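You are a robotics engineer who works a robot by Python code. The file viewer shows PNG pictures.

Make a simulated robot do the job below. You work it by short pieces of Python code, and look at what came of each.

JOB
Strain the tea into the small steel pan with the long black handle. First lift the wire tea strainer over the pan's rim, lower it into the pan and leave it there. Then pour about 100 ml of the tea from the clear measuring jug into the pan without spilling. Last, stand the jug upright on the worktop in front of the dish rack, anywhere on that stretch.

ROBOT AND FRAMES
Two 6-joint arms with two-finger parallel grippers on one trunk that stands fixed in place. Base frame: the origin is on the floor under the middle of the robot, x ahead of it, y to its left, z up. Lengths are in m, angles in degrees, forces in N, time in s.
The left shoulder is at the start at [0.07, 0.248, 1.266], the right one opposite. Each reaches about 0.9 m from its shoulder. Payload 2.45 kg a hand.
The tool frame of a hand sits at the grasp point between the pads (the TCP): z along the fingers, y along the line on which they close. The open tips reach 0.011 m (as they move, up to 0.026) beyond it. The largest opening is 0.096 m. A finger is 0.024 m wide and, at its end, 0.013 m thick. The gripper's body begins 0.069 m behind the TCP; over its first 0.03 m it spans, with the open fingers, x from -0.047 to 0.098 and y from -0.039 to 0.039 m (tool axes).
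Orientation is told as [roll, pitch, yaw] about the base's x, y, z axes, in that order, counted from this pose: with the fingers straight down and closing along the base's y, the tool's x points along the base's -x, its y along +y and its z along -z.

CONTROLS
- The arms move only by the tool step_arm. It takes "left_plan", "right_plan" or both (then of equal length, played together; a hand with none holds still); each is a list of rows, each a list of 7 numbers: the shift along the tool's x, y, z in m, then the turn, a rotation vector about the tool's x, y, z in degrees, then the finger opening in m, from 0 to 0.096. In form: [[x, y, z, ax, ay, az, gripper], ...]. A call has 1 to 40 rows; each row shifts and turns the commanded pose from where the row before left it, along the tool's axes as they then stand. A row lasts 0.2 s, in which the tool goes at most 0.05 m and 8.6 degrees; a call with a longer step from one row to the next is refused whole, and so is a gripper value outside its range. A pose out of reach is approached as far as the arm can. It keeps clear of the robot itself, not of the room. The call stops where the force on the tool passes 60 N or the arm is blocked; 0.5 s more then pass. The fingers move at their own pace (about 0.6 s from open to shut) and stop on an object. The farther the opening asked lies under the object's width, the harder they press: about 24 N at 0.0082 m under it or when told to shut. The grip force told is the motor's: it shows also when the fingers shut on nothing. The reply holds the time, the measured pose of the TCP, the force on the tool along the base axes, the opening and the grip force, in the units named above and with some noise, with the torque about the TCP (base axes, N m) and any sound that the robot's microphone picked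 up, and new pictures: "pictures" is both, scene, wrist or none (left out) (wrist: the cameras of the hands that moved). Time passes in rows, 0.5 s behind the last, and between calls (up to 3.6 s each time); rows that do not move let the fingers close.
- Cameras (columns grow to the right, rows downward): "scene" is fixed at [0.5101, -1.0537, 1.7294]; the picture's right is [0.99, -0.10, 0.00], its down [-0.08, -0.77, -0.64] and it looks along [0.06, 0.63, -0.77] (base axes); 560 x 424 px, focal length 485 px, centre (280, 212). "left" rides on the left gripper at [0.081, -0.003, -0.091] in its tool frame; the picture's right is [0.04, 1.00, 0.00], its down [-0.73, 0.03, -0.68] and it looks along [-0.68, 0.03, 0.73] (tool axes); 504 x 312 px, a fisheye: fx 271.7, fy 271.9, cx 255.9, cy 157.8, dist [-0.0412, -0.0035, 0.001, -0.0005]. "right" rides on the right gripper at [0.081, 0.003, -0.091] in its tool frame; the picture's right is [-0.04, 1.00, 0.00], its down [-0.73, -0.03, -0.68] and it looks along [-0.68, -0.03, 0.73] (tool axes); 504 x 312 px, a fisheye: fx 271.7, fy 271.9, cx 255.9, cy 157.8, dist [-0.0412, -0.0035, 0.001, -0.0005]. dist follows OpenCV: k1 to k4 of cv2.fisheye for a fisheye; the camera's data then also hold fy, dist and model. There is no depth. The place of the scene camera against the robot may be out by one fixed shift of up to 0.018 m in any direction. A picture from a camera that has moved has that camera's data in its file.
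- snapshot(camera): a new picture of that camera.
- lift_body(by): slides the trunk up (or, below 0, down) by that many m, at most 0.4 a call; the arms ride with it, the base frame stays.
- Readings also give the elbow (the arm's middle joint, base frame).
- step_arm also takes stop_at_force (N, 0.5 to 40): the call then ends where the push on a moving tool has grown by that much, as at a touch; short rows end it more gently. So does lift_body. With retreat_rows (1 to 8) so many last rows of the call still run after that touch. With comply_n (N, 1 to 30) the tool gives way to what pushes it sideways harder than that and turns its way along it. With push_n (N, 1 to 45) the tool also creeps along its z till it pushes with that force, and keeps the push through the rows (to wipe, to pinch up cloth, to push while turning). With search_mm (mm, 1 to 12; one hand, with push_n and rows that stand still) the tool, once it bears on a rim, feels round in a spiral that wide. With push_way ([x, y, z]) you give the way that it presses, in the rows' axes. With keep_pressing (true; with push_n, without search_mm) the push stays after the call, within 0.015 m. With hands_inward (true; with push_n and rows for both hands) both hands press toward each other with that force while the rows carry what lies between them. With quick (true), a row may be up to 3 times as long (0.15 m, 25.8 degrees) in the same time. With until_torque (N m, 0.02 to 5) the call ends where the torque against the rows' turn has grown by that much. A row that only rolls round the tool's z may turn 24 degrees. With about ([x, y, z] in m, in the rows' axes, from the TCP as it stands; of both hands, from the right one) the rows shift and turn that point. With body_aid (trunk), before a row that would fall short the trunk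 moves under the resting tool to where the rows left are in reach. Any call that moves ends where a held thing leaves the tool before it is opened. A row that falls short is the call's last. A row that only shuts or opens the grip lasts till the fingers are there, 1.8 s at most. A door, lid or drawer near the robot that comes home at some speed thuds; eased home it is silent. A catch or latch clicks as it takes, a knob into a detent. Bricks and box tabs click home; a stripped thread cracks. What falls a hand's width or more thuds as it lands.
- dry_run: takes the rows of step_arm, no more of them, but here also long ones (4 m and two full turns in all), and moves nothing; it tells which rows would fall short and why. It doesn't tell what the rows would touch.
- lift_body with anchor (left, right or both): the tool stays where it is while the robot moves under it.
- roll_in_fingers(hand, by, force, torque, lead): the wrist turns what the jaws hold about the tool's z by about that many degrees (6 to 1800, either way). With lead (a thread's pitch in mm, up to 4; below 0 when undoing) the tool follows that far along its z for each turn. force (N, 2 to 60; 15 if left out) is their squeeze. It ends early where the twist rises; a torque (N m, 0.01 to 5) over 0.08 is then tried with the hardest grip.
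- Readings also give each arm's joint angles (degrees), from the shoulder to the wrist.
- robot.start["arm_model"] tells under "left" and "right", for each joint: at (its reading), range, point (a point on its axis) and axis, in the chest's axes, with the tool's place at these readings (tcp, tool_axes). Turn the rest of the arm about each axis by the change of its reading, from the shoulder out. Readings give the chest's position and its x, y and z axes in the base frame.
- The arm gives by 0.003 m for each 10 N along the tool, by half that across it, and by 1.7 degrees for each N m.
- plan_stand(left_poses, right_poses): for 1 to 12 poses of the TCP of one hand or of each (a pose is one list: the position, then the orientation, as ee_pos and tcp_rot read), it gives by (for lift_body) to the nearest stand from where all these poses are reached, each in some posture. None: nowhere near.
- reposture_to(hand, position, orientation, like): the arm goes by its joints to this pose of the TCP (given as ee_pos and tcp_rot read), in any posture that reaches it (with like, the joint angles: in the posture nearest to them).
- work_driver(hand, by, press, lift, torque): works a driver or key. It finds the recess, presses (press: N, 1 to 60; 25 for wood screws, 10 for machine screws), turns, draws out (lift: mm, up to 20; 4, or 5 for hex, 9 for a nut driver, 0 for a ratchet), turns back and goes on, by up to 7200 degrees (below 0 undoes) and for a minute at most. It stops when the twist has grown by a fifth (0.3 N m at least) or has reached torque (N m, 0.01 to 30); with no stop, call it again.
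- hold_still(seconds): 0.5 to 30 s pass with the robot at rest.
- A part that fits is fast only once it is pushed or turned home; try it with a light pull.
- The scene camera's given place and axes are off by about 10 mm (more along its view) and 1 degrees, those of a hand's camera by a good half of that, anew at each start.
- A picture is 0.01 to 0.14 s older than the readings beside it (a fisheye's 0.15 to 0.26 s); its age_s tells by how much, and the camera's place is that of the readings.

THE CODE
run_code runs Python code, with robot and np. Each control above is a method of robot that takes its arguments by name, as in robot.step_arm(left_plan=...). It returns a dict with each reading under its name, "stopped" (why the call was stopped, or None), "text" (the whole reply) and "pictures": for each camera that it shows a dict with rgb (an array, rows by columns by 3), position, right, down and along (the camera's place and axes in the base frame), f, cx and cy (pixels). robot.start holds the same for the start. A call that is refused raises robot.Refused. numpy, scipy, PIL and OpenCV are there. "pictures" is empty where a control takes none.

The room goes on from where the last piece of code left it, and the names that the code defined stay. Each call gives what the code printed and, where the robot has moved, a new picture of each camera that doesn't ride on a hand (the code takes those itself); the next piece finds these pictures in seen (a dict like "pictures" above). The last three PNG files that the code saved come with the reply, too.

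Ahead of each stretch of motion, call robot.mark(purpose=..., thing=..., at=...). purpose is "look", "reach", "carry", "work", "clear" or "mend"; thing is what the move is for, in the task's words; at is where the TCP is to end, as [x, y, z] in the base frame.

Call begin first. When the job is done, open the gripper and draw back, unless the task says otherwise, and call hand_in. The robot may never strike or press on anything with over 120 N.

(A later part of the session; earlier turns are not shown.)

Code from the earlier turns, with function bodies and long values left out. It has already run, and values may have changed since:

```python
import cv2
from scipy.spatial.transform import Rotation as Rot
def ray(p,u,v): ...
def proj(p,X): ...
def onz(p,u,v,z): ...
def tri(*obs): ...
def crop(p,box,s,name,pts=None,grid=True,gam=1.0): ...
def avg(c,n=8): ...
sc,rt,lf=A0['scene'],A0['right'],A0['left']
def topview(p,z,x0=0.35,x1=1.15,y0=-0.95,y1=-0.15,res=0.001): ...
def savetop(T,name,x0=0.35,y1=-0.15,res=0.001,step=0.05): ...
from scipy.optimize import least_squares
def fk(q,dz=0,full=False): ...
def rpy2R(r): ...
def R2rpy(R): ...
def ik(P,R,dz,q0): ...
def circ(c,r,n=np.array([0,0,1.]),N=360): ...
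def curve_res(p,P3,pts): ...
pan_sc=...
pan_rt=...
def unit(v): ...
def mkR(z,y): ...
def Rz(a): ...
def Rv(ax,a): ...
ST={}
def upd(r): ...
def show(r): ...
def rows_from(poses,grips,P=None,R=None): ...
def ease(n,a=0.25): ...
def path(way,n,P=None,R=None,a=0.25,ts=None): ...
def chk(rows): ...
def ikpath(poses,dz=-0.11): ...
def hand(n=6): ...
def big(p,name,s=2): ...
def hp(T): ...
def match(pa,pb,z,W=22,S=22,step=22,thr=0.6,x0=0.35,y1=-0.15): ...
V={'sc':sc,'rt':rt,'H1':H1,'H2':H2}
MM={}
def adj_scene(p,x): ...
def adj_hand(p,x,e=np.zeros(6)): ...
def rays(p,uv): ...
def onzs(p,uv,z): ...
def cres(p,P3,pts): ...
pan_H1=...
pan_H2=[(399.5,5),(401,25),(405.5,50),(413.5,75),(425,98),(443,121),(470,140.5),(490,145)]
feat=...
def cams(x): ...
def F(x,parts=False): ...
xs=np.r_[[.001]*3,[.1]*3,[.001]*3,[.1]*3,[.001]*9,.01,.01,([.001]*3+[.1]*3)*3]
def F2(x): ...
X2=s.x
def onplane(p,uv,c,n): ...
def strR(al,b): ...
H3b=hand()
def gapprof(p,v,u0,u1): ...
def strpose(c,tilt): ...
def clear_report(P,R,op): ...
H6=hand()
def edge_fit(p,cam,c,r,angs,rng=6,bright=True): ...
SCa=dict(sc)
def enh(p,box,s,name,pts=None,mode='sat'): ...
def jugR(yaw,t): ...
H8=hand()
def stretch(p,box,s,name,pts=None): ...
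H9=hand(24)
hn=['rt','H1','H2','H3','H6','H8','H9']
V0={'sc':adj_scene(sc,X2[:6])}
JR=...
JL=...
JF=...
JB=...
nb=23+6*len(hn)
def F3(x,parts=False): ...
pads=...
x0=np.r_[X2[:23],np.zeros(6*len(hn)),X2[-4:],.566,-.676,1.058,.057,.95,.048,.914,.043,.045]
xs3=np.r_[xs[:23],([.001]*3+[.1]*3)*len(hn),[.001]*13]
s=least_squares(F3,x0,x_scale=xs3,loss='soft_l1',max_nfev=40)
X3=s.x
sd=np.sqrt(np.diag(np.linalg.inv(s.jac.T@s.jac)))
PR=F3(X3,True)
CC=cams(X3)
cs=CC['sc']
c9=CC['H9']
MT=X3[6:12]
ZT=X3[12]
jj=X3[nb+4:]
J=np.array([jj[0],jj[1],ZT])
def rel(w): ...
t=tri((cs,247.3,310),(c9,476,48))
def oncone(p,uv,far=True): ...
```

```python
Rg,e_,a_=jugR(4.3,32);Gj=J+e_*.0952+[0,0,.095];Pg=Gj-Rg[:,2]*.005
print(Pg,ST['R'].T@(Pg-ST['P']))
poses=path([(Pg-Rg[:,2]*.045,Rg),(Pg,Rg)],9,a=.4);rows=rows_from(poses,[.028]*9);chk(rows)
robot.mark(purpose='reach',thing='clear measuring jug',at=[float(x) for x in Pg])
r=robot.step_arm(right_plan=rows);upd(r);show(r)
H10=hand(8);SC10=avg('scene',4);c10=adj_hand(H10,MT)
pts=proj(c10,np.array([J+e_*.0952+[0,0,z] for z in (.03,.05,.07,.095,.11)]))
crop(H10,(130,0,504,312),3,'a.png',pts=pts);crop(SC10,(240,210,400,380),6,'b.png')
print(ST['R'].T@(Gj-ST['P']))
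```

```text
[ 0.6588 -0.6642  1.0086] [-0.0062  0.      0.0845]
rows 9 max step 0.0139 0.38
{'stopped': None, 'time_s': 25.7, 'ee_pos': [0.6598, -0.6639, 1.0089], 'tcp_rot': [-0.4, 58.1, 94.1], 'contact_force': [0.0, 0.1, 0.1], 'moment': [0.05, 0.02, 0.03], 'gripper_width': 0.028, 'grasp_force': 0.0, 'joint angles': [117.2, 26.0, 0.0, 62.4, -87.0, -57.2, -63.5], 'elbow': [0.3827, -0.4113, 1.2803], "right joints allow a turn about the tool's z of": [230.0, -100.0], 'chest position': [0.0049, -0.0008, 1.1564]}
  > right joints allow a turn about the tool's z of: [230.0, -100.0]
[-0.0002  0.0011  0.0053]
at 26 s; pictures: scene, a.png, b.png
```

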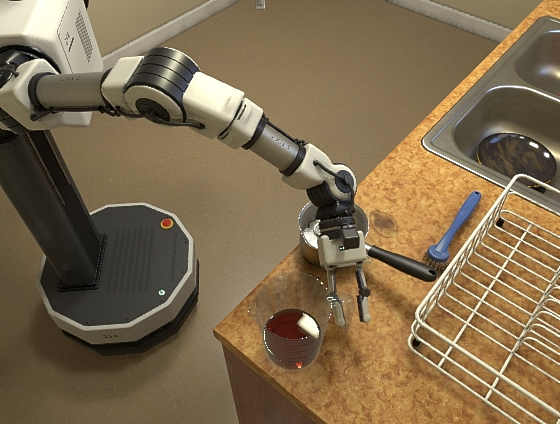

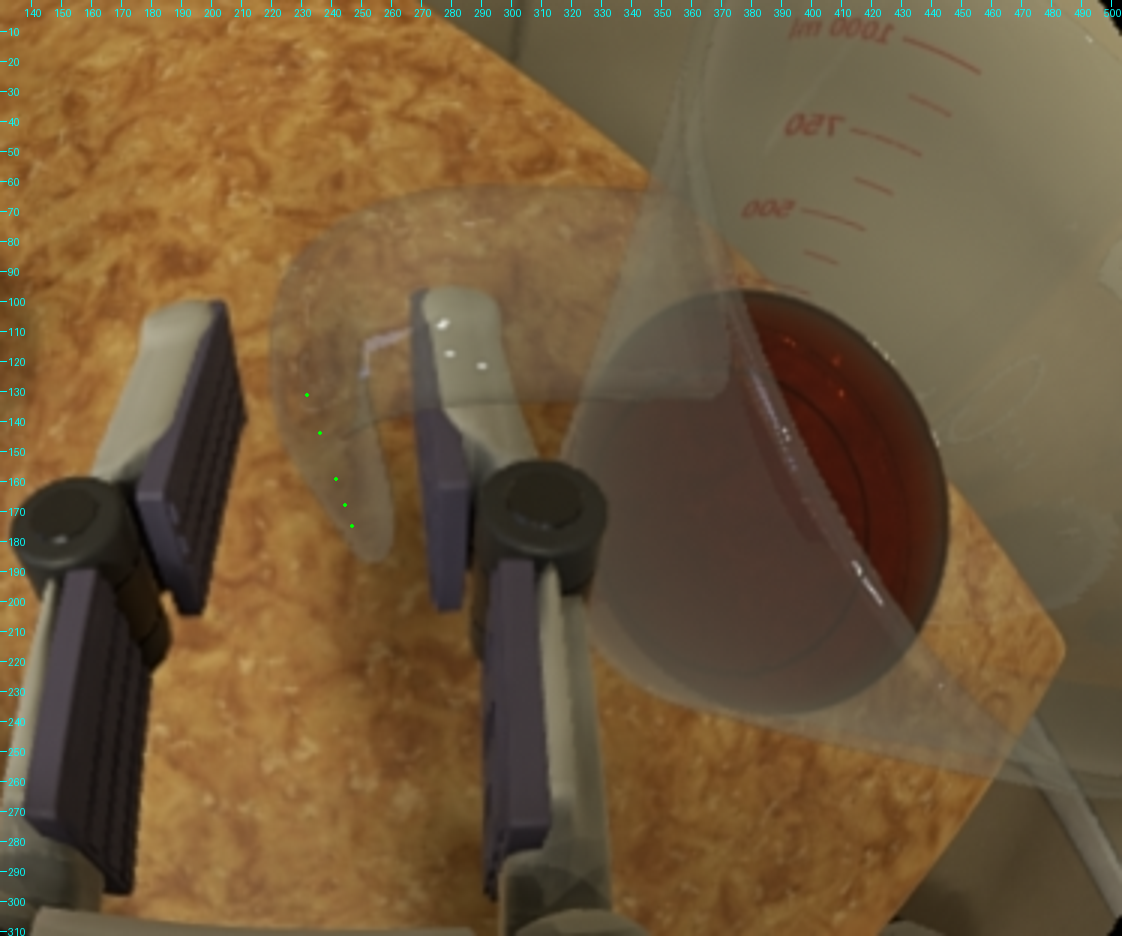

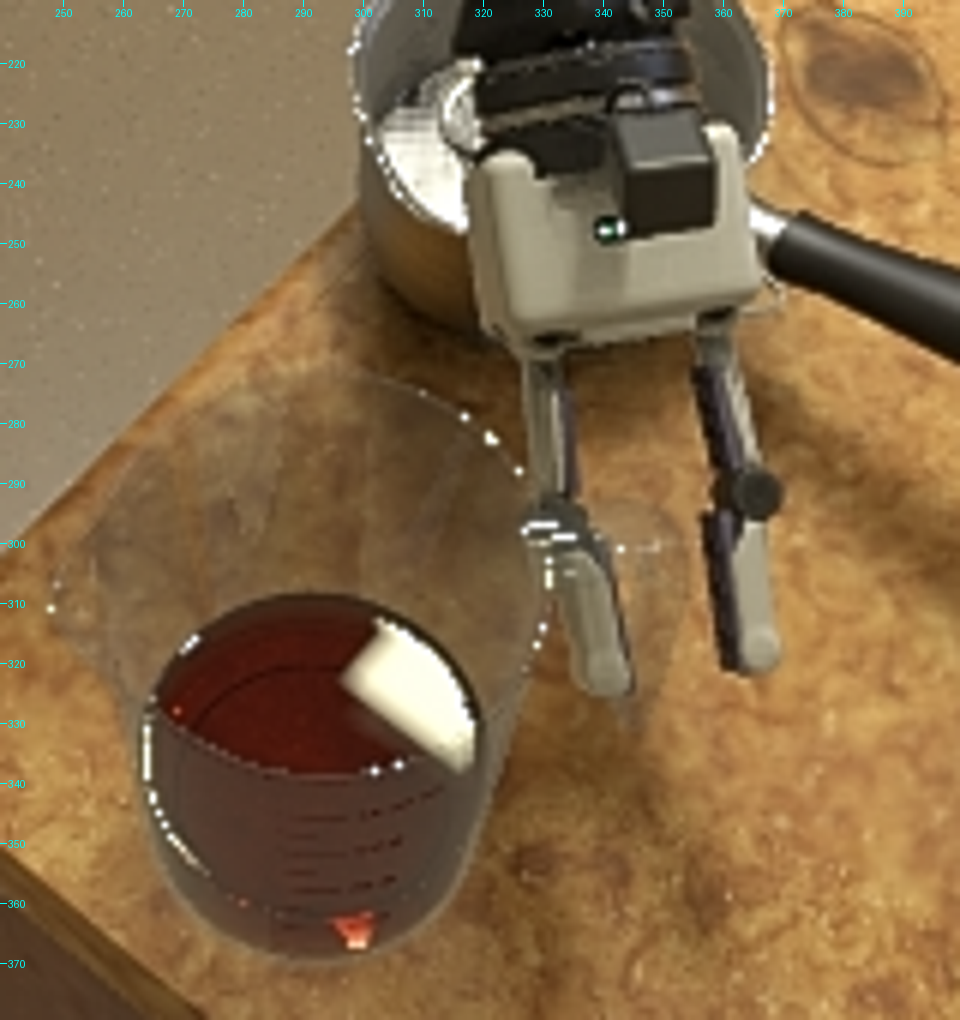

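```python
r=robot.step_arm(right_plan=[[0,.001,0,0,0,0,.017],[0,0,0,0,0,0,0.0],[0,0,0,0,0,0,0.0],[0,0,0,0,0,0,0.0]]);upd(r);show(r)
H11=hand(12);SC11=avg('scene',6);c11=adj_hand(H11,MT)
crop(H11,(130,0,504,312),3,'a.png');crop(SC11,(240,210,400,380),6,'b.png')
```

```text
{'stopped': None, 'time_s': 26.7, 'ee_pos': [0.6587, -0.6644, 1.009], 'tcp_rot': [1.1, 58.1, 95.5], 'contact_force': [0.9, 0.3, 2.0], 'mean force': [0.84, -0.21, 2.26], 'moment': [-0.04, 0.45, 0.03], 'gripper_width': 0.0101, 'grasp_force': 24.2, 'joint angles': [117.1, 25.9, 0.0, 62.1, -86.5, -57.6, -64.6], 'elbow': [0.3876, -0.4134, 1.279], "right joints allow a turn about the tool's z of": [230.0, -100.0], 'chest position': [0.0048, -0.0005, 1.1564]}
  > right joints allow a turn about the tool's z of: [230.0, -100.0]
at 27 s; pictures: scene, a.png, b.png
```

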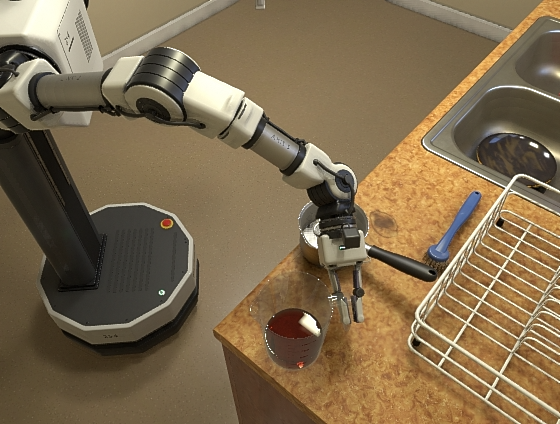

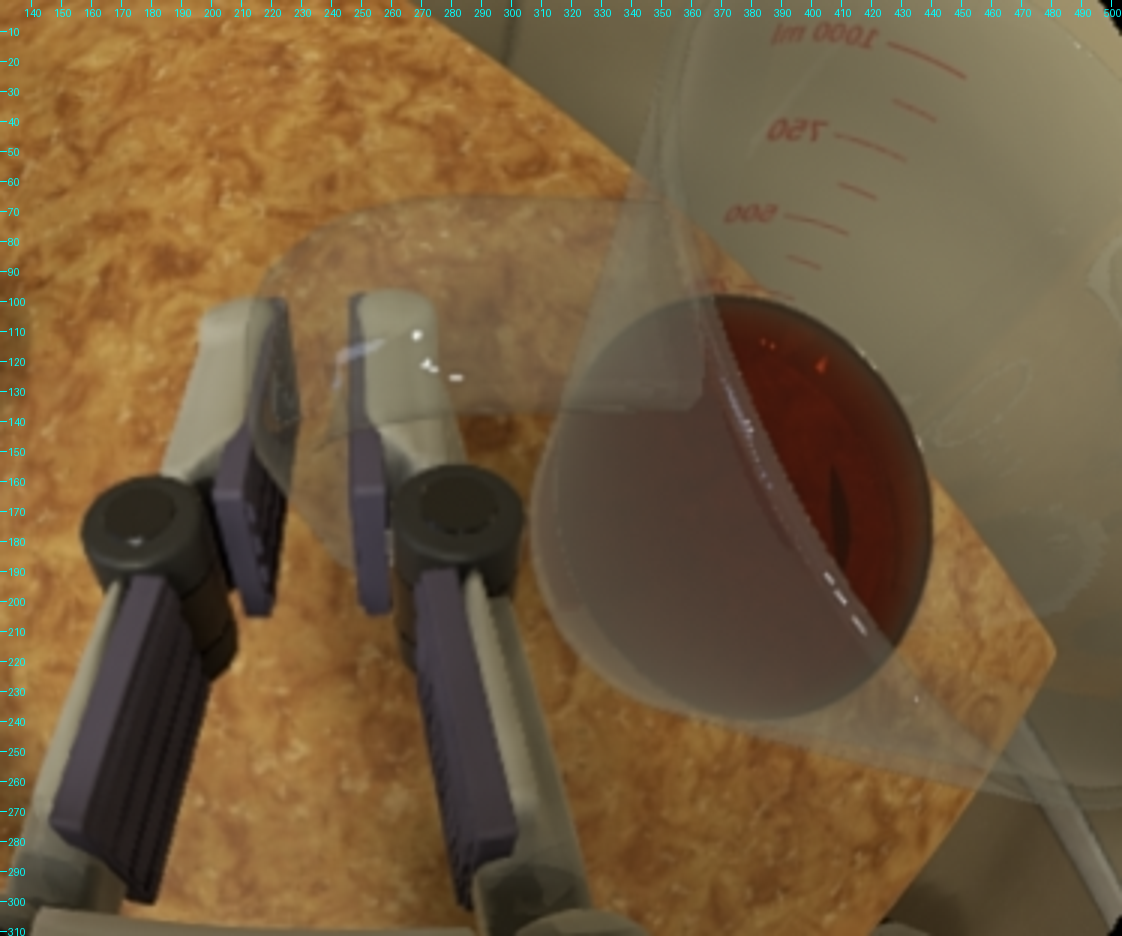

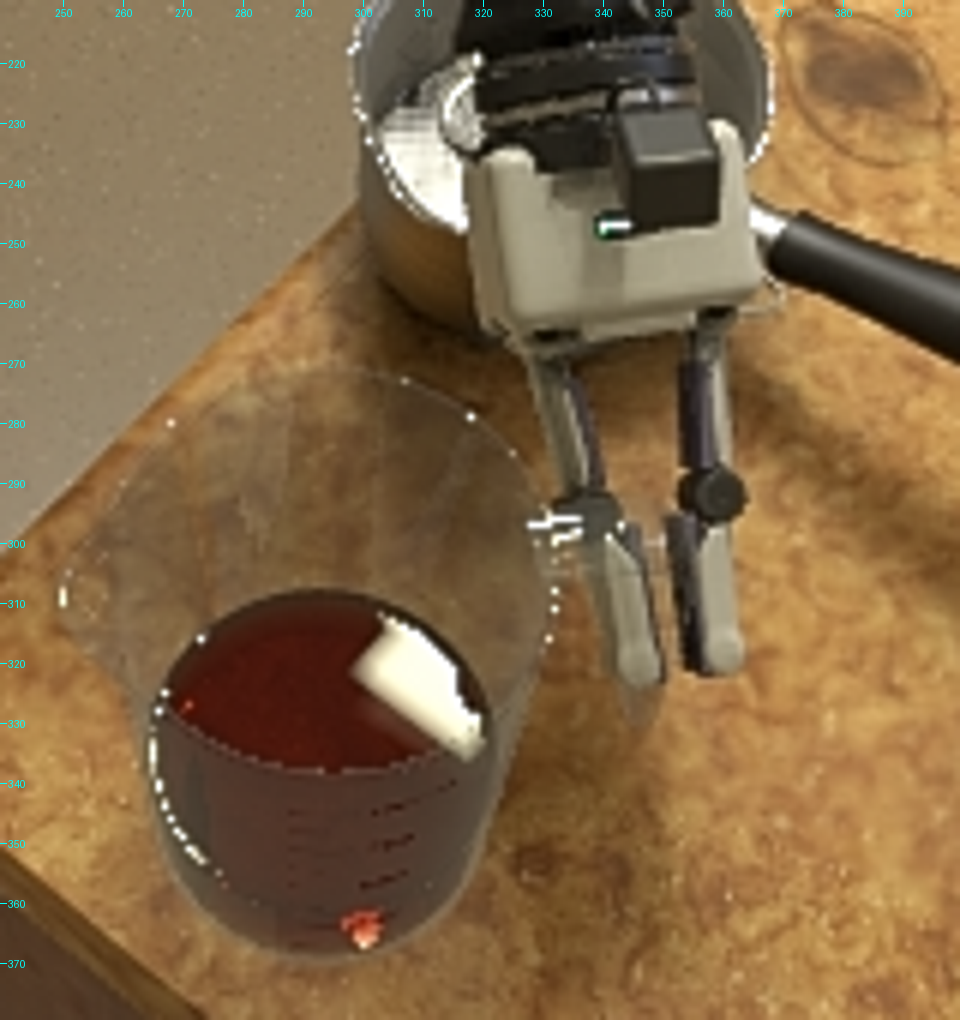

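```python
P11,R11=ST['P'].copy(),ST['R'].copy()
c8=CC['H8']
r8=[(204,190),(208,172),(220,158),(236,152),(252,150.5),(268,154),(207,210),(220,231),(240,245),(262,249),(285,245)]
rs8=[(312.5,228),(316,222),(333,217),(342,219),(346.5,224),(345,230),(325,236.5),(316,234)]
s=least_squares(lambda x:np.r_[cres(c8,circ(x[:3],.0342,[x[3],x[4],1]),r8),cres(cs,circ(x[:3],.0342,[x[3],x[4],1]),rs8)],[.664,-.45,.95,-.13,.4]);print(s.x,s.fun.round(1))
BOWL=s.x[:3].copy();BN=unit([s.x[3],s.x[4],1]);PAN=X3[13:16].copy()
up=P11+[0.002,0.004,.10]
robot.mark(purpose='carry',thing='clear measuring jug',at=[float(x) for x in up])
poses=path([(up,R11)],9,a=.45);rows=rows_from(poses,[0.]*9);chk(rows)
r=robot.step_arm(right_plan=rows);upd(r);show(r)
r=robot.hold_still(seconds=1.0);upd(r);show(r)
H12=hand(12);SC12=avg('scene',6);c12=adj_hand(H12,MT)
crop(H12,(130,0,504,312),3,'a.png');crop(SC12,(240,170,400,380),5,'b.png')
```

```text
[ 0.6634 -0.4532  0.9553 -0.1316  0.3558] [-0.3  0.8  1.1 -0.3 -0.2 -0.5 -0.3  0.   0.4 -0.4  0.6  0.6  0.1 -0.1 -0.2 -0.5  0.1  0.7  1. ]
rows 9 max step 0.0174 0.0
{'stopped': None, 'time_s': 29.8, 'ee_pos': [0.6593, -0.6587, 1.1086], 'tcp_rot': [-0.3, 58.3, 94.2], 'contact_force': [-0.2, -0.7, -4.6], 'moment': [-0.02, -0.34, 0.08], 'gripper_width': 0.0093, 'grasp_force': 23.5, 'joint angles': [127.2, 25.4, 0.0, 62.7, -83.7, -62.2, -73.2], 'elbow': [0.3568, -0.4081, 1.3365], "right joints allow a turn about the tool's z of": [240.0, -90.0], 'chest position': [0.0051, -0.0012, 1.1563]}
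  > right joints allow a turn about the tool's z of: [240.0, -90.0]
{'stopped': None, 'time_s': 30.9, 'ee_pos': [0.6593, -0.6588, 1.1085], 'tcp_rot': [-0.3, 58.3, 94.2], 'contact_force': [-0.1, -0.3, -3.6], 'mean force': [0.35, 0.27, -4.29], 'moment': [0.03, -0.36, 0.04], 'gripper_width': 0.0093, 'grasp_force': 24.3, 'joint angles': [127.2, 25.4, 0.0, 62.6, -83.6, -62.2, -73.2], 'elbow': [0.3568, -0.4081, 1.3365], 'chest position': [0.0052, -0.0013, 1.1563]}
at 32 s; pictures: scene, a.png, b.png
```

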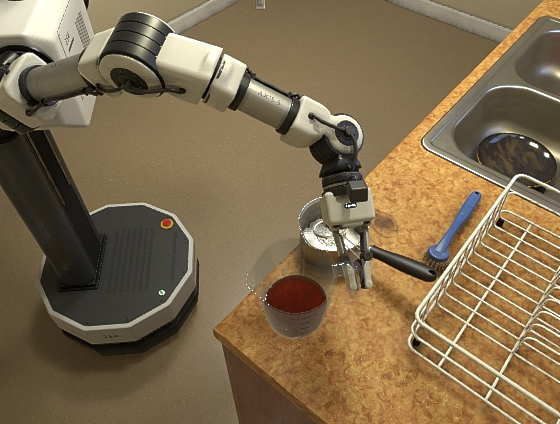

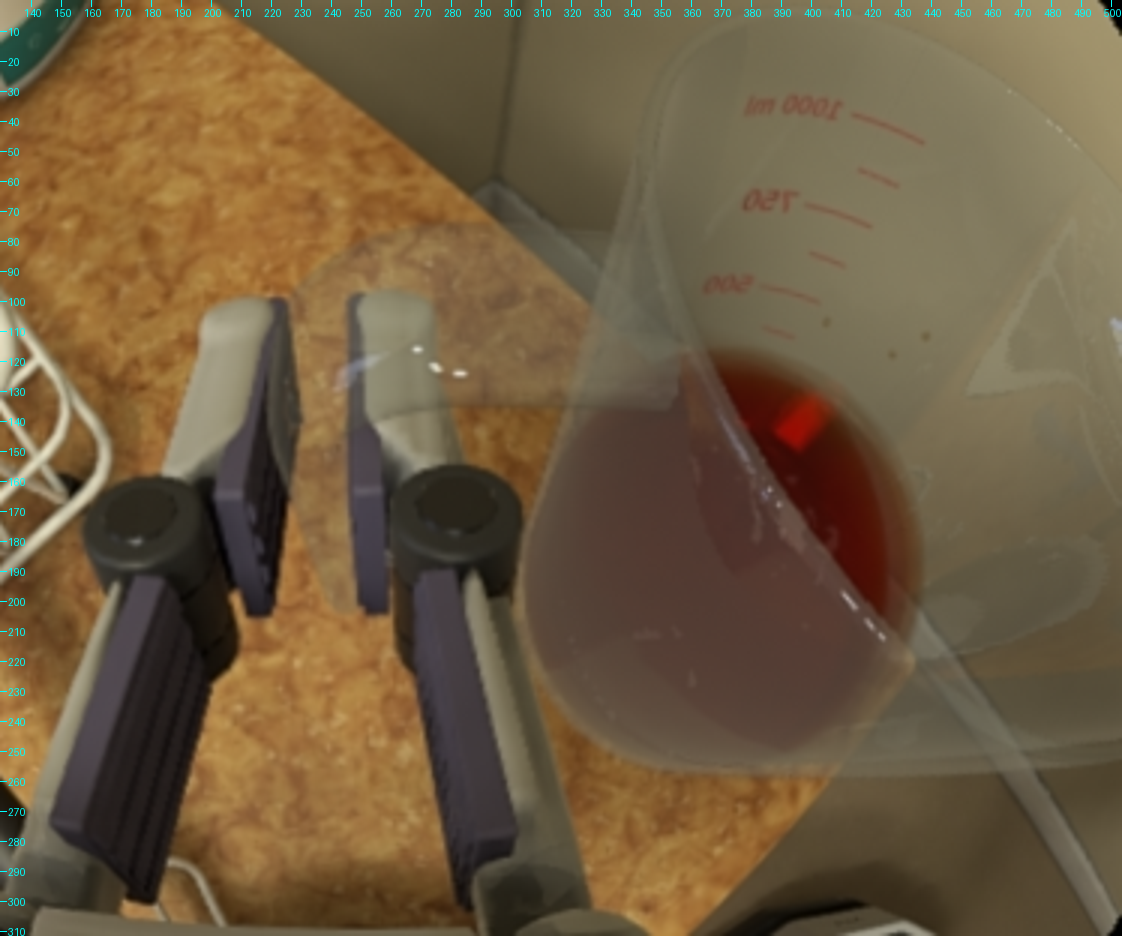

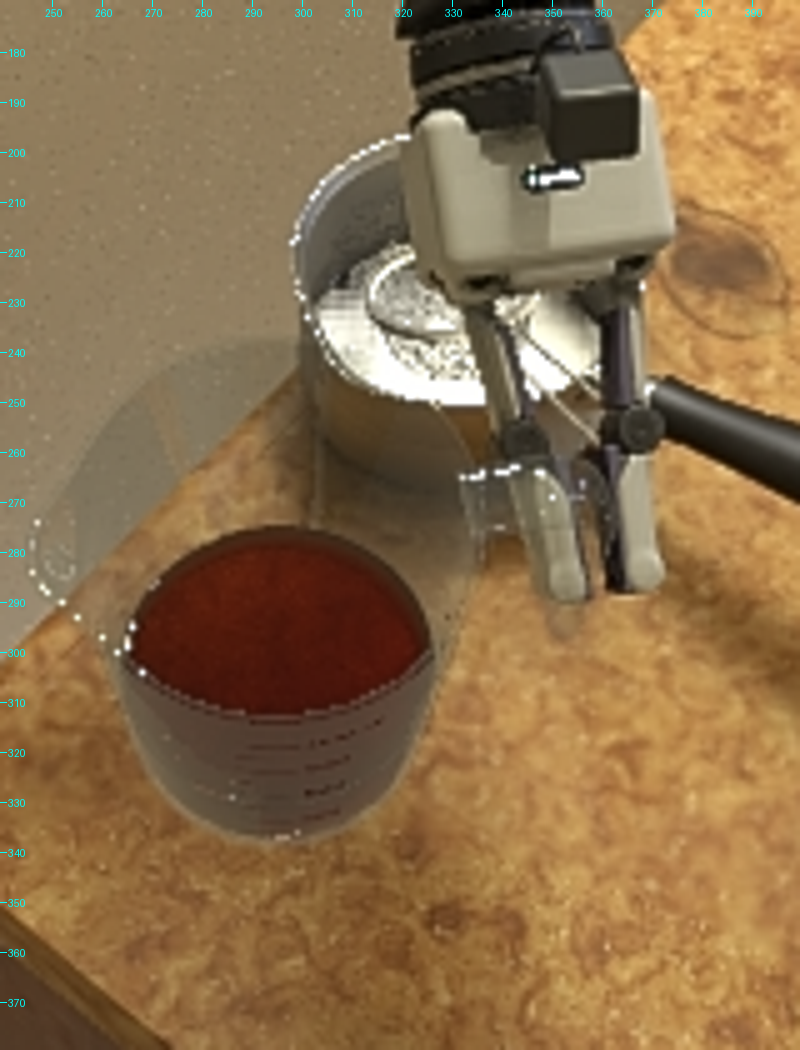

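```python
mk10=np.array([(430.5,12.2),(456.2,23.5),(432.2,31.2),(446.5,37.5),(412.8,42.5),(436.8,51.2),(413.8,58.8),(427.2,63.8),(396.2,69.2),(418.2,76.2),(397.2,83.2),(408.8,87.5)])
mk9=np.array([(371.7,5),(383.2,8.2),(359.3,14),(378.5,19),(363.2,26.2),(373.7,29.2),(351.8,35.3),(369,39.2),(355.3,46.7),(364.7,49)])
mk12=np.array([(413.5,37.8),(438.2,47.2),(415.2,55.8),(429.2,61.8),(397.8,67.5),(420.2,75.2),(399.5,83.8),(411.5,88.5),(382.8,94.5),(403.2,100.2),(383.8,108.2),(394.5,111.8)])
for i in range(10):
    t=tri((c9,*mk9[i]),(c10,*mk10[i+2]));print(rel(t[0]),t[1],rel(oncone(c10,mk10[i+2])))
# jug frame: origin base centre, x toward spout, z up
RJ0=np.stack([-e_,np.cross([0,0,1.],-e_),[0,0,1.]],1)
MK=np.array([RJ0.T@(oncone(c10,m)-J) for m in mk10])
rim10=[(365.5,5),(358.5,40),(362,70),(375,110),(390.5,143),(414.5,188),(421,198),(491.5,12.5)]
print('rim10',cres(c10,circ(J+[0,0,.1448],.0584),rim10).round(1))
rim12=[(372.8,8.8),(352.2,24.5),(345.5,56.2),(350.2,92.8),(362.8,124.5),(386.2,164.5),(412.8,199.5),(423.5,211.5),(466.8,30.5),(484.5,43.8),(412.8,7.5)]
rims12=[(295.5,312.7),(316.5,307.5),(267.9,303.9),(299.5,237.5),(327.5,250.5)]
LIP=np.array([.0718,0,.1435]);RIM=circ([0,0,.1448],.0584);STR=np.array([[-.0952,0,.095]])
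def jw(x,P,R,JT,JRt):
    return P+R@(JT+x[:3]),R@Rot.from_rotvec(np.radians(x[3:])).as_matrix()@JRt
JT0=R11.T@(J-P11);JR0=R11.T@RJ0
def fj(x):
    o,Rj=jw(x,H12['P'],H12['R'],JT0,JR0);W=lambda A:o+np.atleast_2d(A)@Rj.T
    st=H12['R'].T@(W(STR)[0]-H12['P'])
    return np.r_[(proj(c12,W(MK))-mk12).ravel()/.8,cres(c12,W(RIM),rim12)/1.5,cres(cs,W(RIM),rims12)/.7,(proj(cs,W(LIP))[0]-[245.7,281.5])/1.5,st[1]/.001]
s=least_squares(fj,np.zeros(6),x_scale=[.001]*3+[.5]*3);print(s.x,s.fun.round(1))
o,Rj=jw(s.x,H12['P'],H12['R'],JT0,JR0);JT=H12['R'].T@(o-H12['P']);JRt=H12['R'].T@Rj
print('jug origin',o,'axis',Rj[:,2],'spout dir',Rj[:,0],'strip in tool',JT+JRt@STR[0])
# volume model
g=0.001;gx,gy,gz=np.meshgrid(np.arange(-.06,.075,g),np.arange(-.06,.06,g),np.arange(.0075+g/2,.145,g),indexing='ij')
def rin(h): return np.interp(h,[.0075,.012,.039,.145],[.044,.0478,.0500,.0577])
m=np.hypot(gx,gy)<rin(gz);VOX=np.stack([gx[m],gy[m],gz[m]],1)
print([(hh_,round((VOX[:,2]<hh_).sum()*1e-3)) for hh_ in (.0373,.039,.0407,.0552,.0703,.0839,.0974,.1101,.1225)])
for th in range(56,86,3):
    u=np.array([-np.sin(np.radians(th)),0,np.cos(np.radians(th))]);d=VOX@u
    print(th,[round((d<np.array(w)@u).sum()*1e-3) for w in (LIP,[.0558,0,.118],[.0577,0,.145])])
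```

```text
(np.float64(-96.9), np.float64(0.0593), np.float64(0.1085)) [0.0009, 0.0009] (np.float64(-94.2), np.float64(0.056), np.float64(0.1125))
(np.float64(-106.9), np.float64(0.0598), np.float64(0.1086)) [0.0008, 0.0008] (np.float64(-104.4), np.float64(0.056), np.float64(0.1126))
(np.float64(-89.2), np.float64(0.058), np.float64(0.0957)) [0.0009, 0.0009] (np.float64(-86.4), np.float64(0.0551), np.float64(0.1001))
(np.float64(-106.9), np.float64(0.0589), np.float64(0.0952)) [0.0009, 0.0009] (np.float64(-104.5), np.float64(0.055), np.float64(0.0997))
(np.float64(-97.0), np.float64(0.0583), np.float64(0.0809)) [0.0009, 0.0009] (np.float64(-93.7), np.float64(0.0541), np.float64(0.0868))
(np.float64(-106.9), np.float64(0.058), np.float64(0.0815)) [0.001, 0.001] (np.float64(-104.3), np.float64(0.0541), np.float64(0.0868))
(np.float64(-89.8), np.float64(0.0574), np.float64(0.0666)) [0.0011, 0.0011] (np.float64(-85.8), np.float64(0.0531), np.float64(0.0741))
(np.float64(-106.5), np.float64(0.0561), np.float64(0.0683)) [0.001, 0.001] (np.float64(-104.6), np.float64(0.0531), np.float64(0.0731))
(np.float64(-97.7), np.float64(0.0576), np.float64(0.0503)) [0.0011, 0.0011] (np.float64(-93.5), np.float64(0.052), np.float64(0.0597))
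(np.float64(-107.2), np.float64(0.0569), np.float64(0.0515)) [0.0009, 0.0009] (np.float64(-104.2), np.float64(0.052), np.float64(0.059))
rim10 [-2.1 -2.3 -2.9 -5.3 -7.8 -8.8 -9.2  0.4]
[-0.0188 -0.0055 -0.0084  0.862  -8.7451  2.4873] [ 0.1 -0.7 -0.7 -0.4  0.5 -0.1 -0.2 -0.9  0.  -0.1  0.3 -0.1 -0.6 -0.2  0.3 -0.5 -0.1 -0.   0.4  0.9 -0.   0.7  0.4  1.1 -0.5  0.1 -0.4  0.9  0.8 -0.1 -0.9
 -1.   0.5  1.2 -0.8 -0.7  0.3 -0.5 -0.6  1.7 -1.2 -0.1 -1.2]
jug origin [ 0.5703 -0.6526  0.9977] axis [-0.0465 -0.1523  0.9872] spout dir [-0.9967 -0.0581 -0.056 ] strip in tool [-0.0085 -0.0012  0.0085]
[(0.0373, 221), (0.039, 229), (0.0407, 244), (0.0552, 365), (0.0703, 492), (0.0839, 605), (0.0974, 732), (0.1101, 855), (0.1225, 971)]
56 [277, 265, 438]
59 [217, 224, 373]
62 [165, 185, 312]
65 [118, 150, 255]
68 [78, 118, 201]
71 [45, 89, 153]
74 [20, 63, 109]
77 [4, 40, 70]
80 [0, 21, 38]
83 [0, 7, 13]
at 32 s; pictures: none, as the robot has not moved
```

```python
def flow(pa,pb,boxes):
    a=np.asarray(pa['rgb']).astype(np.float32);b=np.asarray(pb['rgb']).astype(np.float32);a=a[...,0]-a[...,1];b=b[...,0]-b[...,1];out=[]
    for (u0,v0,u1,v1) in boxes:
        S=min(14,v0);m=cv2.matchTemplate(b[v0-S:v1+S,u0-S:u1+S],a[v0:v1,u0:u1],cv2.TM_CCOEFF_NORMED);j,i=np.unravel_index(m.argmax(),m.shape)
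        if 0<i<2*S and 0<j<2*S:
            di=.5*(m[j,i-1]-m[j,i+1])/(m[j,i-1]-2*m[j,i]+m[j,i+1]);dj=.5*(m[j-1,i]-m[j+1,i])/(m[j-1,i]-2*m[j,i]+m[j+1,i])
        else: di=dj=0
        out.append((round(float(i+di-S),2),round(float(j+dj-S),2),round(float(m[j,i]),2)))
    return out
BX=[(374,26,442,50),(372,58,424,80),(360,86,408,104)]
WM=[]
for k in range(2):
    r=robot.hold_still(seconds=1.5);upd(r);WM.append(r['right_mean force']);print(r['time_s'],r['right_mean force'],r['right_moment'],r['right_gripper_width'])
    Hx=hand(6);print(flow(H12,Hx,BX))
```

```text
34.0 [0.22, 0.12, -4.2] [0.04, -0.36, -0.06] 0.0093
[(-0.01, 0.01, 1.0), (0.02, -0.01, 1.0), (0.02, 0.01, 1.0)]
35.5 [-0.14, -0.05, -3.98] [0.03, -0.37, 0.0] 0.0093
[(-0.01, 0.0, 1.0), (0.01, -0.01, 1.0), (-0.0, 0.01, 1.0)]
at 35 s; pictures: scene
```

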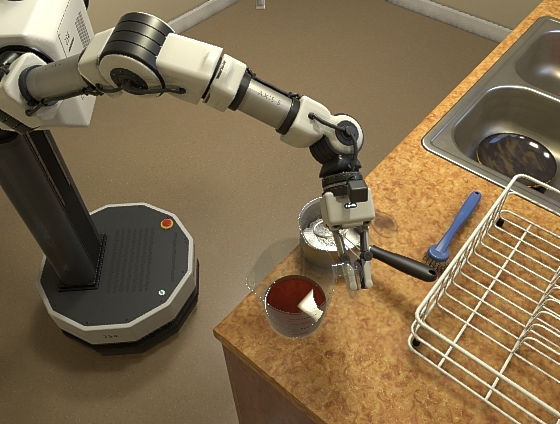

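```python
V['H10']=H10;hn=['rt','H1','H2','H3','H6','H8','H9','H10']
V0={'sc':adj_scene(sc,X3[:6])};V0.update({k:adj_hand(V[k],X3[6:12]) for k in hn})
for a_,b_ in [('sc','H10'),('H9','H10'),('rt','H10')]:
    o=match(V0[a_],V0[b_],ZT,W=14,S=10,step=16,thr=.75);MM[(a_,b_)]=o
    if len(o): print(a_,b_,len(o),np.median([(m[3]-m[2])[:2] for m in o],0)*1000)
MU={k:(np.array([m[0] for m in o]),np.array([m[1] for m in o])) for k,o in MM.items() if len(o)}
JR['H10']=rim10
JL['H10']=[(378,95.8),(398,99),(418,112),(433,130),(442,150),(445,172),(442,196),(432,216),(415,231),(395,237)]
JF['H10']=[(395,130.5),(411,149),(418,172),(378,224)]
JB.pop('H10',None)
nbo=nb;nb=23+6*len(hn)
def F4(x,parts=False):
    R_=F3(x[:-36],True);c=cams(x);M=x[-36:].reshape(12,3);j=x[nb+4:-36]
    R_['mk']=np.r_[(proj(c['H10'],M)-mk10).ravel(),(proj(c['H9'],M[2:])-mk9).ravel()]/.6
    rr=j[5]+(j[3]-j[5])*(M[:,2]-j[4])/(j[2]-j[4])
    R_['mkr']=(np.hypot(M[:,0]-j[0],M[:,1]-j[1])-rr-.001)/.001;R_['mkz']=(M[::2,2]-M[1::2,2])/.0004
    return R_ if parts else np.concatenate(list(R_.values()))
x0=np.r_[X3[:nbo],np.zeros(6),X3[nbo:],(J+MK@RJ0.T).ravel()]
xs4=np.r_[xs[:23],([.001]*3+[.1]*3)*len(hn),[.001]*(13+36)]
s=least_squares(F4,x0,x_scale=xs4,loss='soft_l1',max_nfev=30);X4=s.x
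print('scene',X4[:6]);print('mount',X4[6:12]);print('z',X4[12]);print('pan',X4[13:17]);print(X4[23:nb].reshape(-1,6));print('pads',X4[nb:nb+4]);print('jug',X4[nb+4:-36])
PR=F4(X4,True);print({k:round(float(np.median(np.abs(v))),2) for k,v in PR.items()});print((PR['JR']*.6).round(1),(PR['JL']*.6).round(1))
jj=X4[nb+4:-36];J=np.array([jj[0],jj[1],X4[12]])
for m in X4[-36:].reshape(12,3): print(rel(m))
```

```text
sc H10 61 [-2.0657 -2.0788]
H9 H10 69 [-1.6489 -1.5877]
rt H10 19 [-2.2809  1.1557]
scene [ 0.      0.0115 -0.0044  0.0203 -0.0561  0.7735]
mount [ 0.0079 -0.0005  0.0112 -0.3818  0.0743  0.2786]
z 0.9112885389734124
pan [ 0.6652 -0.4634  0.9823  0.0685]
[[-0.0005  0.0026  0.0002  0.0387  0.0049  0.1235]
 [ 0.      0.0008 -0.0001  0.0942 -0.0968  0.1025]
 [ 0.0015 -0.0005 -0.001  -0.0066  0.0221  0.0274]
 [-0.0006 -0.0022  0.0003 -0.0188 -0.0021 -0.0246]
 [-0.0011 -0.0004  0.001   0.0311 -0.0377  0.0117]
 [ 0.0003 -0.0003  0.     -0.0591 -0.0492  0.0612]
 [-0.     -0.0002 -0.0011 -0.0138 -0.0673 -0.0658]
 [ 0.0008  0.0024  0.0003 -0.0162 -0.0993 -0.0327]]
pads [0.0115 0.0419 0.0217 0.0109]
jug [ 0.5635 -0.6758  1.0556  0.0582  0.9496  0.0497  0.9215  0.0406  0.0486]
{'prior': 0.48, 'scrt': 0.11, 'scH1': 0.14, 'scH2': 0.13, 'rtH1': 0.09, 'H2rt': 0.18, 'scH9': 0.1, 'scH6': 0.08, 'scH8': 0.08, 'rtH9': 0.09, 'H1H9': 0.09, 'H6H9': 0.06, 'H2H6': 0.09, 'H2H3': 0.1, 'rtH6': 0.1, 'H6H8': 0.05, 'scH10': 0.07, 'H9H10': 0.11, 'rtH10': 0.24, 'pan': 0.3, 'ring': 0.49, 'feat': 0.3, 'pads': 0.46, 'JR': 0.63, 'JL': 0.38, 'JF': 0.6, 'JB': 0.48, 'mk': 0.16, 'mkr': 0.14, 'mkz': 0.03}
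[ 0.4  0.4  0.6  0.5 -0.1  0.1  0.1 -0.1 -0.1  0.1 -0.5 -0.4 -0.2 -0.4  0.2  0.7  0.6  0.3 -0.  -0.9 -0.6 -0.6  0.1  0.6 -0.1 -1.5  0.4  1.2  0.4 -0.8 -0.2
 -0.1 -0.3] [-0.3 -0.1 -0.5 -0.6 -0.3 -0.4 -0.5 -0.9 -0.1 -0.2 -0.   0.2  0.2  0.6  0.2 -0.3 -0.   0.1 -0.1 -0.  -0.5 -0.1 -0.3 -0.2  0.1  0.3  1.1  0.1 -0.2 -0.3 -0.6
 -0.   0.4  0.6  0.1]
(np.float64(-88.4), np.float64(0.0574), np.float64(0.1226))
(np.float64(-106.2), np.float64(0.0575), np.float64(0.1226))
(np.float64(-95.9), np.float64(0.0565), np.float64(0.1097))
(np.float64(-106.3), np.float64(0.0568), np.float64(0.1098))
(np.float64(-88.0), np.float64(0.0556), np.float64(0.0968))
(np.float64(-106.2), np.float64(0.0555), np.float64(0.0968))
(np.float64(-95.3), np.float64(0.0545), np.float64(0.0834))
(np.float64(-106.0), np.float64(0.0546), np.float64(0.0834))
(np.float64(-87.4), np.float64(0.0535), np.float64(0.0697))
(np.float64(-105.9), np.float64(0.0532), np.float64(0.0697))
(np.float64(-95.2), np.float64(0.0524), np.float64(0.055))
(np.float64(-105.8), np.float64(0.0522), np.float64(0.055))
at 35 s; pictures: none, as the robot has not moved
```

```python
CC=cams(X4);cs=CC['sc'];MT=X4[6:12];ZT=X4[12];PAN=X4[13:16].copy()
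MK=(X4[-36:].reshape(12,3)-J)@RJ0;HR=jj[2]-ZT;RIM=circ([0,0,HR],jj[3])
t=tri((cs,247.3,310),(CC['H9'],476,48));print('lip',t,RJ0.T@(t[0]-J), RJ0.T@(onzs(cs,[(247.3,310)],ZT+.143)[0]-J))
LIP=np.array([.0715,0,.143])
def fitjug(Hh,mk,rimh,rims,lips,JT,JRt,mi=None,verbose=True):
    ch=adj_hand(Hh,MT);mi=np.arange(12) if mi is None else np.array(mi)
    def fj(x):
        o,Rj=jw(x,Hh['P'],Hh['R'],JT,JRt);W=lambda A:o+np.atleast_2d(A)@Rj.T
        st=Hh['R'].T@(W(STR)[0]-Hh['P'])
        out=[(proj(ch,W(MK[mi]))-mk).ravel()/.6,[(st[1])/.0015],x[:3]/.03,x[3:]/15]
        if len(rimh): out.append(cres(ch,W(RIM),rimh)/1.0)
        if len(rims): out.append(cres(cs,W(RIM),rims)/1.0)
        if lips is not None: out.append((proj(cs,W(LIP))[0]-lips)/1.5)
        return np.concatenate(out)
    s=least_squares(fj,np.zeros(6),x_scale=[.001]*3+[.5]*3,loss='soft_l1')
    o,Rj=jw(s.x,Hh['P'],Hh['R'],JT,JRt)
    if verbose: print('delta',s.x,'res',s.fun.round(1));print('jug origin',o,'axis',Rj[:,2],'spout dir',Rj[:,0],'lip',o+Rj@LIP)
    return Hh['R'].T@(o-Hh['P']),Hh['R'].T@Rj
JT,JRt=fitjug(H12,mk12,rim12,rims12,np.array([245.7,281.5]),JT,JRt)
print('strip in tool',JT+JRt@STR[0])
def jugRot(yaw,th):
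    s_=-np.array([np.cos(np.radians(yaw)),np.sin(np.radians(yaw)),0]);y=np.cross([0,0,1.],s_)
    return Rv(y,th)@np.stack([s_,y,[0,0,1.]],1)
def by_lip(lip,yaw,th):
    Rj=jugRot(yaw,th);R=Rj@JRt.T;return np.array(lip)-Rj@LIP-R@JT,R
def by_base(o,yaw,th=0):
    Rj=jugRot(yaw,th);R=Rj@JRt.T;return np.array(o)-R@JT,R
SURF=np.concatenate([circ([0,0,hh_],np.interp(hh_,[0,.006,.145],[.045,.049,.0592]),N=36) for hh_ in np.linspace(0,.145,14)]+[[LIP],[[.062,0,.125]],[[-.095,0,.02]]])
hdS=unit([.33,-.944,0]);OBS={'rim':circ(PAN,.0695,N=120),'strh':np.array([BOWL+ (hdS*np.cos(.37)+[0,0,np.sin(.37)])*d+np.array([.944,.33,0])*w for d in np.linspace(.03,.143,20) for w in(-.009,.009)]),
 'panh':np.array([np.array([.718,-.513,.988])*(1-k)+np.array([.82,-.618,1.02])*k for k in np.linspace(0,1,20)]),
 'brush':np.array([np.array([.875,-.54,.96])*(1-k)+np.array([1.005,-.37,.935])*k for k in np.linspace(0,1,20)])}
from scipy.spatial import cKDTree
def clearj(P,R):
    W=P+(JT+SURF@JRt.T)@R.T;tr=cKDTree(W);return {k:round(float(tr.query(v)[0].min()),3) for k,v in OBS.items()},round(float(W[:,2].min()),3)
YAW=20;sdir=-np.array([np.cos(np.radians(YAW)),np.sin(np.radians(YAW)),0])
LT=BOWL-sdir*.014;LT[2]=1.012
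for th in [45,52,58,64,70,76]:
    P,R=by_lip(LT,YAW,th);print(th,P.round(3),ik(P,R,-.11,[126,3,0,79,-115,-50,24])[0].round(0),clearj(P,R))
way=[by_base([.60,-.615,1.04],8,4),by_base([.715,-.50,1.055],16,24),by_lip([LT[0]+.004,LT[1],1.035],YAW,48)]
poses=path(way,24,a=.3);rows=rows_from(poses,[0.]*24);chk(rows)
for (P,R),q in zip(poses,ikpath(poses)): print((P+R@(JT+JRt@LIP)).round(3),round(np.degrees(np.arccos((R@JRt)[2,2])),1),clearj(P,R),q.round(0))
print(robot.dry_run(right_plan=rows)['text'])
```

```text
lip (array([ 0.4911, -0.6788,  1.0533]), [0.0008, 0.0008]) [ 0.0724 -0.0024  0.142 ] [ 0.0719 -0.0012  0.143 ]
delta [ 0.0013  0.0019  0.0032 -0.0126  0.9683 -0.5296] res [ 0.  -0.5 -0.5 -0.1  0.9  0.3  0.1 -0.8 -0.2  0.2  0.5 -0.  -0.8 -0.2  0.3 -0.7 -0.6  0.2  0.2  0.6 -0.2  0.8  0.6  0.8 -0.1  0.   0.1  0.1 -0.   0.1 -0.
 -1.2  0.3 -0.4  1.2  0.9 -0.2 -0.9 -0.9 -0.1  1.  -2.1 -1.  -0.4 -0.6  0.9  1.9 -0.9  0.6]
jug origin [ 0.5686 -0.6561  0.9971] axis [-0.0393 -0.1352  0.99  ] spout dir [-0.9968 -0.0636 -0.0483] lip [ 0.4918 -0.6799  1.1352]
strip in tool [-0.0087 -0.0002  0.0102]
45 [ 0.809 -0.394  1.105] [119.  -1.   0.  62. -94. -51. -16.] ({'rim': 0.004, 'strh': 0.054, 'panh': 0.051, 'brush': 0.092}, 0.93)
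52 [ 0.798 -0.398  1.122] [ 123.   -1.    0.   69. -100.  -50.   -4.] ({'rim': 0.009, 'strh': 0.054, 'panh': 0.053, 'brush': 0.095}, 0.945)
58 [ 0.786 -0.402  1.135] [ 126.    0.    0.   74. -106.  -51.    7.] ({'rim': 0.015, 'strh': 0.054, 'panh': 0.055, 'brush': 0.1}, 0.959)
64 [ 0.774 -0.407  1.146] [ 129.    1.    0.   79. -112.  -52.   17.] ({'rim': 0.021, 'strh': 0.054, 'panh': 0.057, 'brush': 0.106}, 0.973)
70 [ 0.76  -0.412  1.157] [ 131.    2.    0.   84. -117.  -54.   27.] ({'rim': 0.027, 'strh': 0.054, 'panh': 0.058, 'brush': 0.114}, 0.988)
76 [ 0.745 -0.417  1.165] [ 133.    3.    0.   89. -122.  -56.   37.] ({'rim': 0.033, 'strh': 0.054, 'panh': 0.06, 'brush': 0.122}, 1.002)
rows 24 max step 0.0213 3.74
[ 0.493 -0.678  1.137] 7.7 ({'rim': 0.102, 'strh': 0.079, 'panh': 0.137, 'brush': 0.247}, 0.993) [126.  25.   0.  61. -83. -62. -74.   0.]
[ 0.495 -0.674  1.142] 6.9 ({'rim': 0.1, 'strh': 0.077, 'panh': 0.134, 'brush': 0.245}, 0.998) [126.  24.   0.  62. -84. -63. -73.   0.]
[ 0.497 -0.668  1.148] 5.8 ({'rim': 0.097, 'strh': 0.073, 'panh': 0.13, 'brush': 0.242}, 1.004) [127.  23.   0.  63. -85. -63. -72.   0.]
[ 0.501 -0.66   1.155] 4.6 ({'rim': 0.093, 'strh': 0.069, 'panh': 0.125, 'brush': 0.239}, 1.012) [127.  22.   0.  63. -86. -64. -71.   0.]
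[ 0.506 -0.65   1.163] 3.7 ({'rim': 0.089, 'strh': 0.066, 'panh': 0.119, 'brush': 0.234}, 1.021) [128.  21.   0.  64. -87. -64. -70.   0.]
[ 0.512 -0.639  1.171] 3.5 ({'rim': 0.084, 'strh': 0.063, 'panh': 0.112, 'brush': 0.228}, 1.03) [128.  19.   0.  65. -87. -65. -69.   0.]
[ 0.52  -0.626  1.178] 4.0 ({'rim': 0.078, 'strh': 0.063, 'panh': 0.104, 'brush': 0.22}, 1.037) [128.  18.   0.  65. -87. -65. -68.   0.]
[ 0.528 -0.613  1.182] 5.3 ({'rim': 0.073, 'strh': 0.062, 'panh': 0.097, 'brush': 0.211}, 1.042) [129.  16.   0.  65. -86. -64. -68.   0.]
[ 0.538 -0.6    1.183] 7.5 ({'rim': 0.071, 'strh': 0.057, 'panh': 0.093, 'brush': 0.202}, 1.044) [129.  14.   0.  65. -85. -63. -67.   0.]
[ 0.549 -0.587  1.181] 10.4 ({'rim': 0.069, 'strh': 0.055, 'panh': 0.087, 'brush': 0.194}, 1.045) [130.  12.   0.  65. -84. -62. -64.   0.]
[ 0.561 -0.573  1.178] 13.7 ({'rim': 0.066, 'strh': 0.054, 'panh': 0.08, 'brush': 0.188}, 1.045) [130.  11.   0.  65. -84. -60. -62.   0.]
[ 0.573 -0.56   1.172] 17.2 ({'rim': 0.062, 'strh': 0.05, 'panh': 0.076, 'brush': 0.185}, 1.043) [130.   9.   0.  65. -83. -58. -59.   0.]
[ 0.585 -0.547  1.165] 20.8 ({'rim': 0.059, 'strh': 0.048, 'panh': 0.07, 'brush': 0.175}, 1.041) [130.   8.   0.  64. -83. -57. -55.   0.]
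[ 0.596 -0.534  1.156] 24.0 ({'rim': 0.056, 'strh': 0.048, 'panh': 0.061, 'brush': 0.165}, 1.037) [130.   6.   0.  64. -83. -56. -52.   0.]
[ 0.608 -0.521  1.146] 27.2 ({'rim': 0.051, 'strh': 0.048, 'panh': 0.048, 'brush': 0.154}, 1.031) [129.   5.   0.  64. -84. -55. -48.   0.]
[ 0.619 -0.509  1.133] 30.4 ({'rim': 0.043, 'strh': 0.052, 'panh': 0.04, 'brush': 0.143}, 1.023) [129.   4.   0.  64. -84. -54. -44.   0.]
[ 0.631 -0.497  1.118] 33.7 ({'rim': 0.032, 'strh': 0.059, 'panh': 0.044, 'brush': 0.132}, 1.014) [128.   3.   0.  64. -86. -53. -39.   0.]
[ 0.642 -0.485  1.1  ] 37.1 ({'rim': 0.023, 'strh': 0.069, 'panh': 0.053, 'brush': 0.122}, 1.002) [127.   2.   0.  64. -87. -52. -34.   0.]
[ 0.653 -0.474  1.084] 40.1 ({'rim': 0.023, 'strh': 0.075, 'panh': 0.06, 'brush': 0.115}, 0.991) [126.   1.   0.  64. -89. -51. -29.   0.]
[ 0.662 -0.466  1.069] 42.6 ({'rim': 0.025, 'strh': 0.077, 'panh': 0.064, 'brush': 0.11}, 0.982) [125.   0.   0.  64. -90. -51. -24.   0.]
[ 0.669 -0.459  1.056] 44.7 ({'rim': 0.026, 'strh': 0.077, 'panh': 0.066, 'brush': 0.105}, 0.973) [124.  -0.   0.  64. -92. -50. -21.   0.]
[ 0.675 -0.454  1.046] 46.3 ({'rim': 0.025, 'strh': 0.077, 'panh': 0.067, 'brush': 0.101}, 0.966) [123.  -1.   0.  64. -93. -50. -18.   0.]
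[ 0.678 -0.45   1.039] 47.4 ({'rim': 0.024, 'strh': 0.076, 'panh': 0.066, 'brush': 0.099}, 0.962) [122.  -1.   0.  63. -94. -50. -16.   0.]
[ 0.681 -0.448  1.035] 48.0 ({'rim': 0.024, 'strh': 0.074, 'panh': 0.066, 'brush': 0.097}, 0.959) [122.  -1.   0.  63. -94. -50. -15.   0.]
every row is in reach
at 35 s; pictures: scene
```

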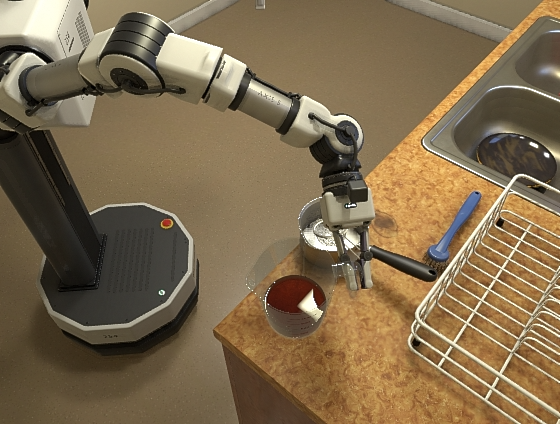

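```python
way=[by_base([.60,-.615,1.043],8,4),by_base([.715,-.50,1.06],16,24),by_lip([LT[0]+.003,LT[1],1.038],YAW,48)]
poses=path(way,26,a=.35);rows=rows_from(poses,[0.]*26);chk(rows)
robot.mark(purpose='carry',thing='clear measuring jug',at=[float(x) for x in way[-1][0]])
r=robot.step_arm(right_plan=rows);upd(r);show(r)
r=robot.hold_still(seconds=1.5);upd(r);show(r);WM.append(r['right_mean force'])
H13=hand(12);SC13=avg('scene',8);c13=adj_hand(H13,MT);print(flow(H12,H13,BX))
def W_(A,P=None,R=None):
    P=ST['P'] if P is None else P;R=ST['R'] if R is None else R;return P+(JT+np.atleast_2d(A)@JRt.T)@R.T
crop(H13,(200,0,504,312),3,'a.png',pts=proj(c13,W_(np.r_[MK,RIM[::10]])));crop(SC13,(285,120,435,280),7,'b.png',pts=proj(cs,W_(np.r_[RIM[::20],[LIP]])))
print('lip',W_(LIP))
```

```text
rows 26 max step 0.021 3.67
{'stopped': None, 'time_s': 41.7, 'ee_pos': [0.8079, -0.3966, 1.139], 'tcp_rot': [-67.9, 40.1, 52.5], 'contact_force': [0.4, -0.2, -3.8], 'moment': [0.06, -0.13, -0.01], 'gripper_width': 0.0093, 'grasp_force': 24.3, 'joint angles': [123.8, -0.9, 0.0, 65.6, -94.5, -49.7, -14.1], 'elbow': [0.398, -0.2446, 1.3388], "right joints allow a turn about the tool's z of": [180.0, -150.0], 'chest position': [0.0048, -0.0003, 1.1557]}
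  > right joints allow a turn about the tool's z of: [180.0, -150.0]
{'stopped': None, 'time_s': 43.2, 'ee_pos': [0.8079, -0.3966, 1.139], 'tcp_rot': [-67.9, 40.1, 52.5], 'contact_force': [0.5, 0.0, -3.5], 'mean force': [0.02, -0.1, -4.09], 'moment': [0.06, -0.11, 0.0], 'gripper_width': 0.0093, 'grasp_force': 23.8, 'joint angles': [123.8, -0.9, 0.0, 65.6, -94.4, -49.7, -14.1], 'elbow': [0.398, -0.2446, 1.3388], 'chest position': [0.0048, -0.0002, 1.1557]}
[(1.08, 0.62, 0.41), (1.74, -0.05, 0.68), (1.03, 0.25, 0.24)]
lip [[ 0.6792 -0.4488  1.0392]]
at 43 s; pictures: scene, a.png, b.png
```

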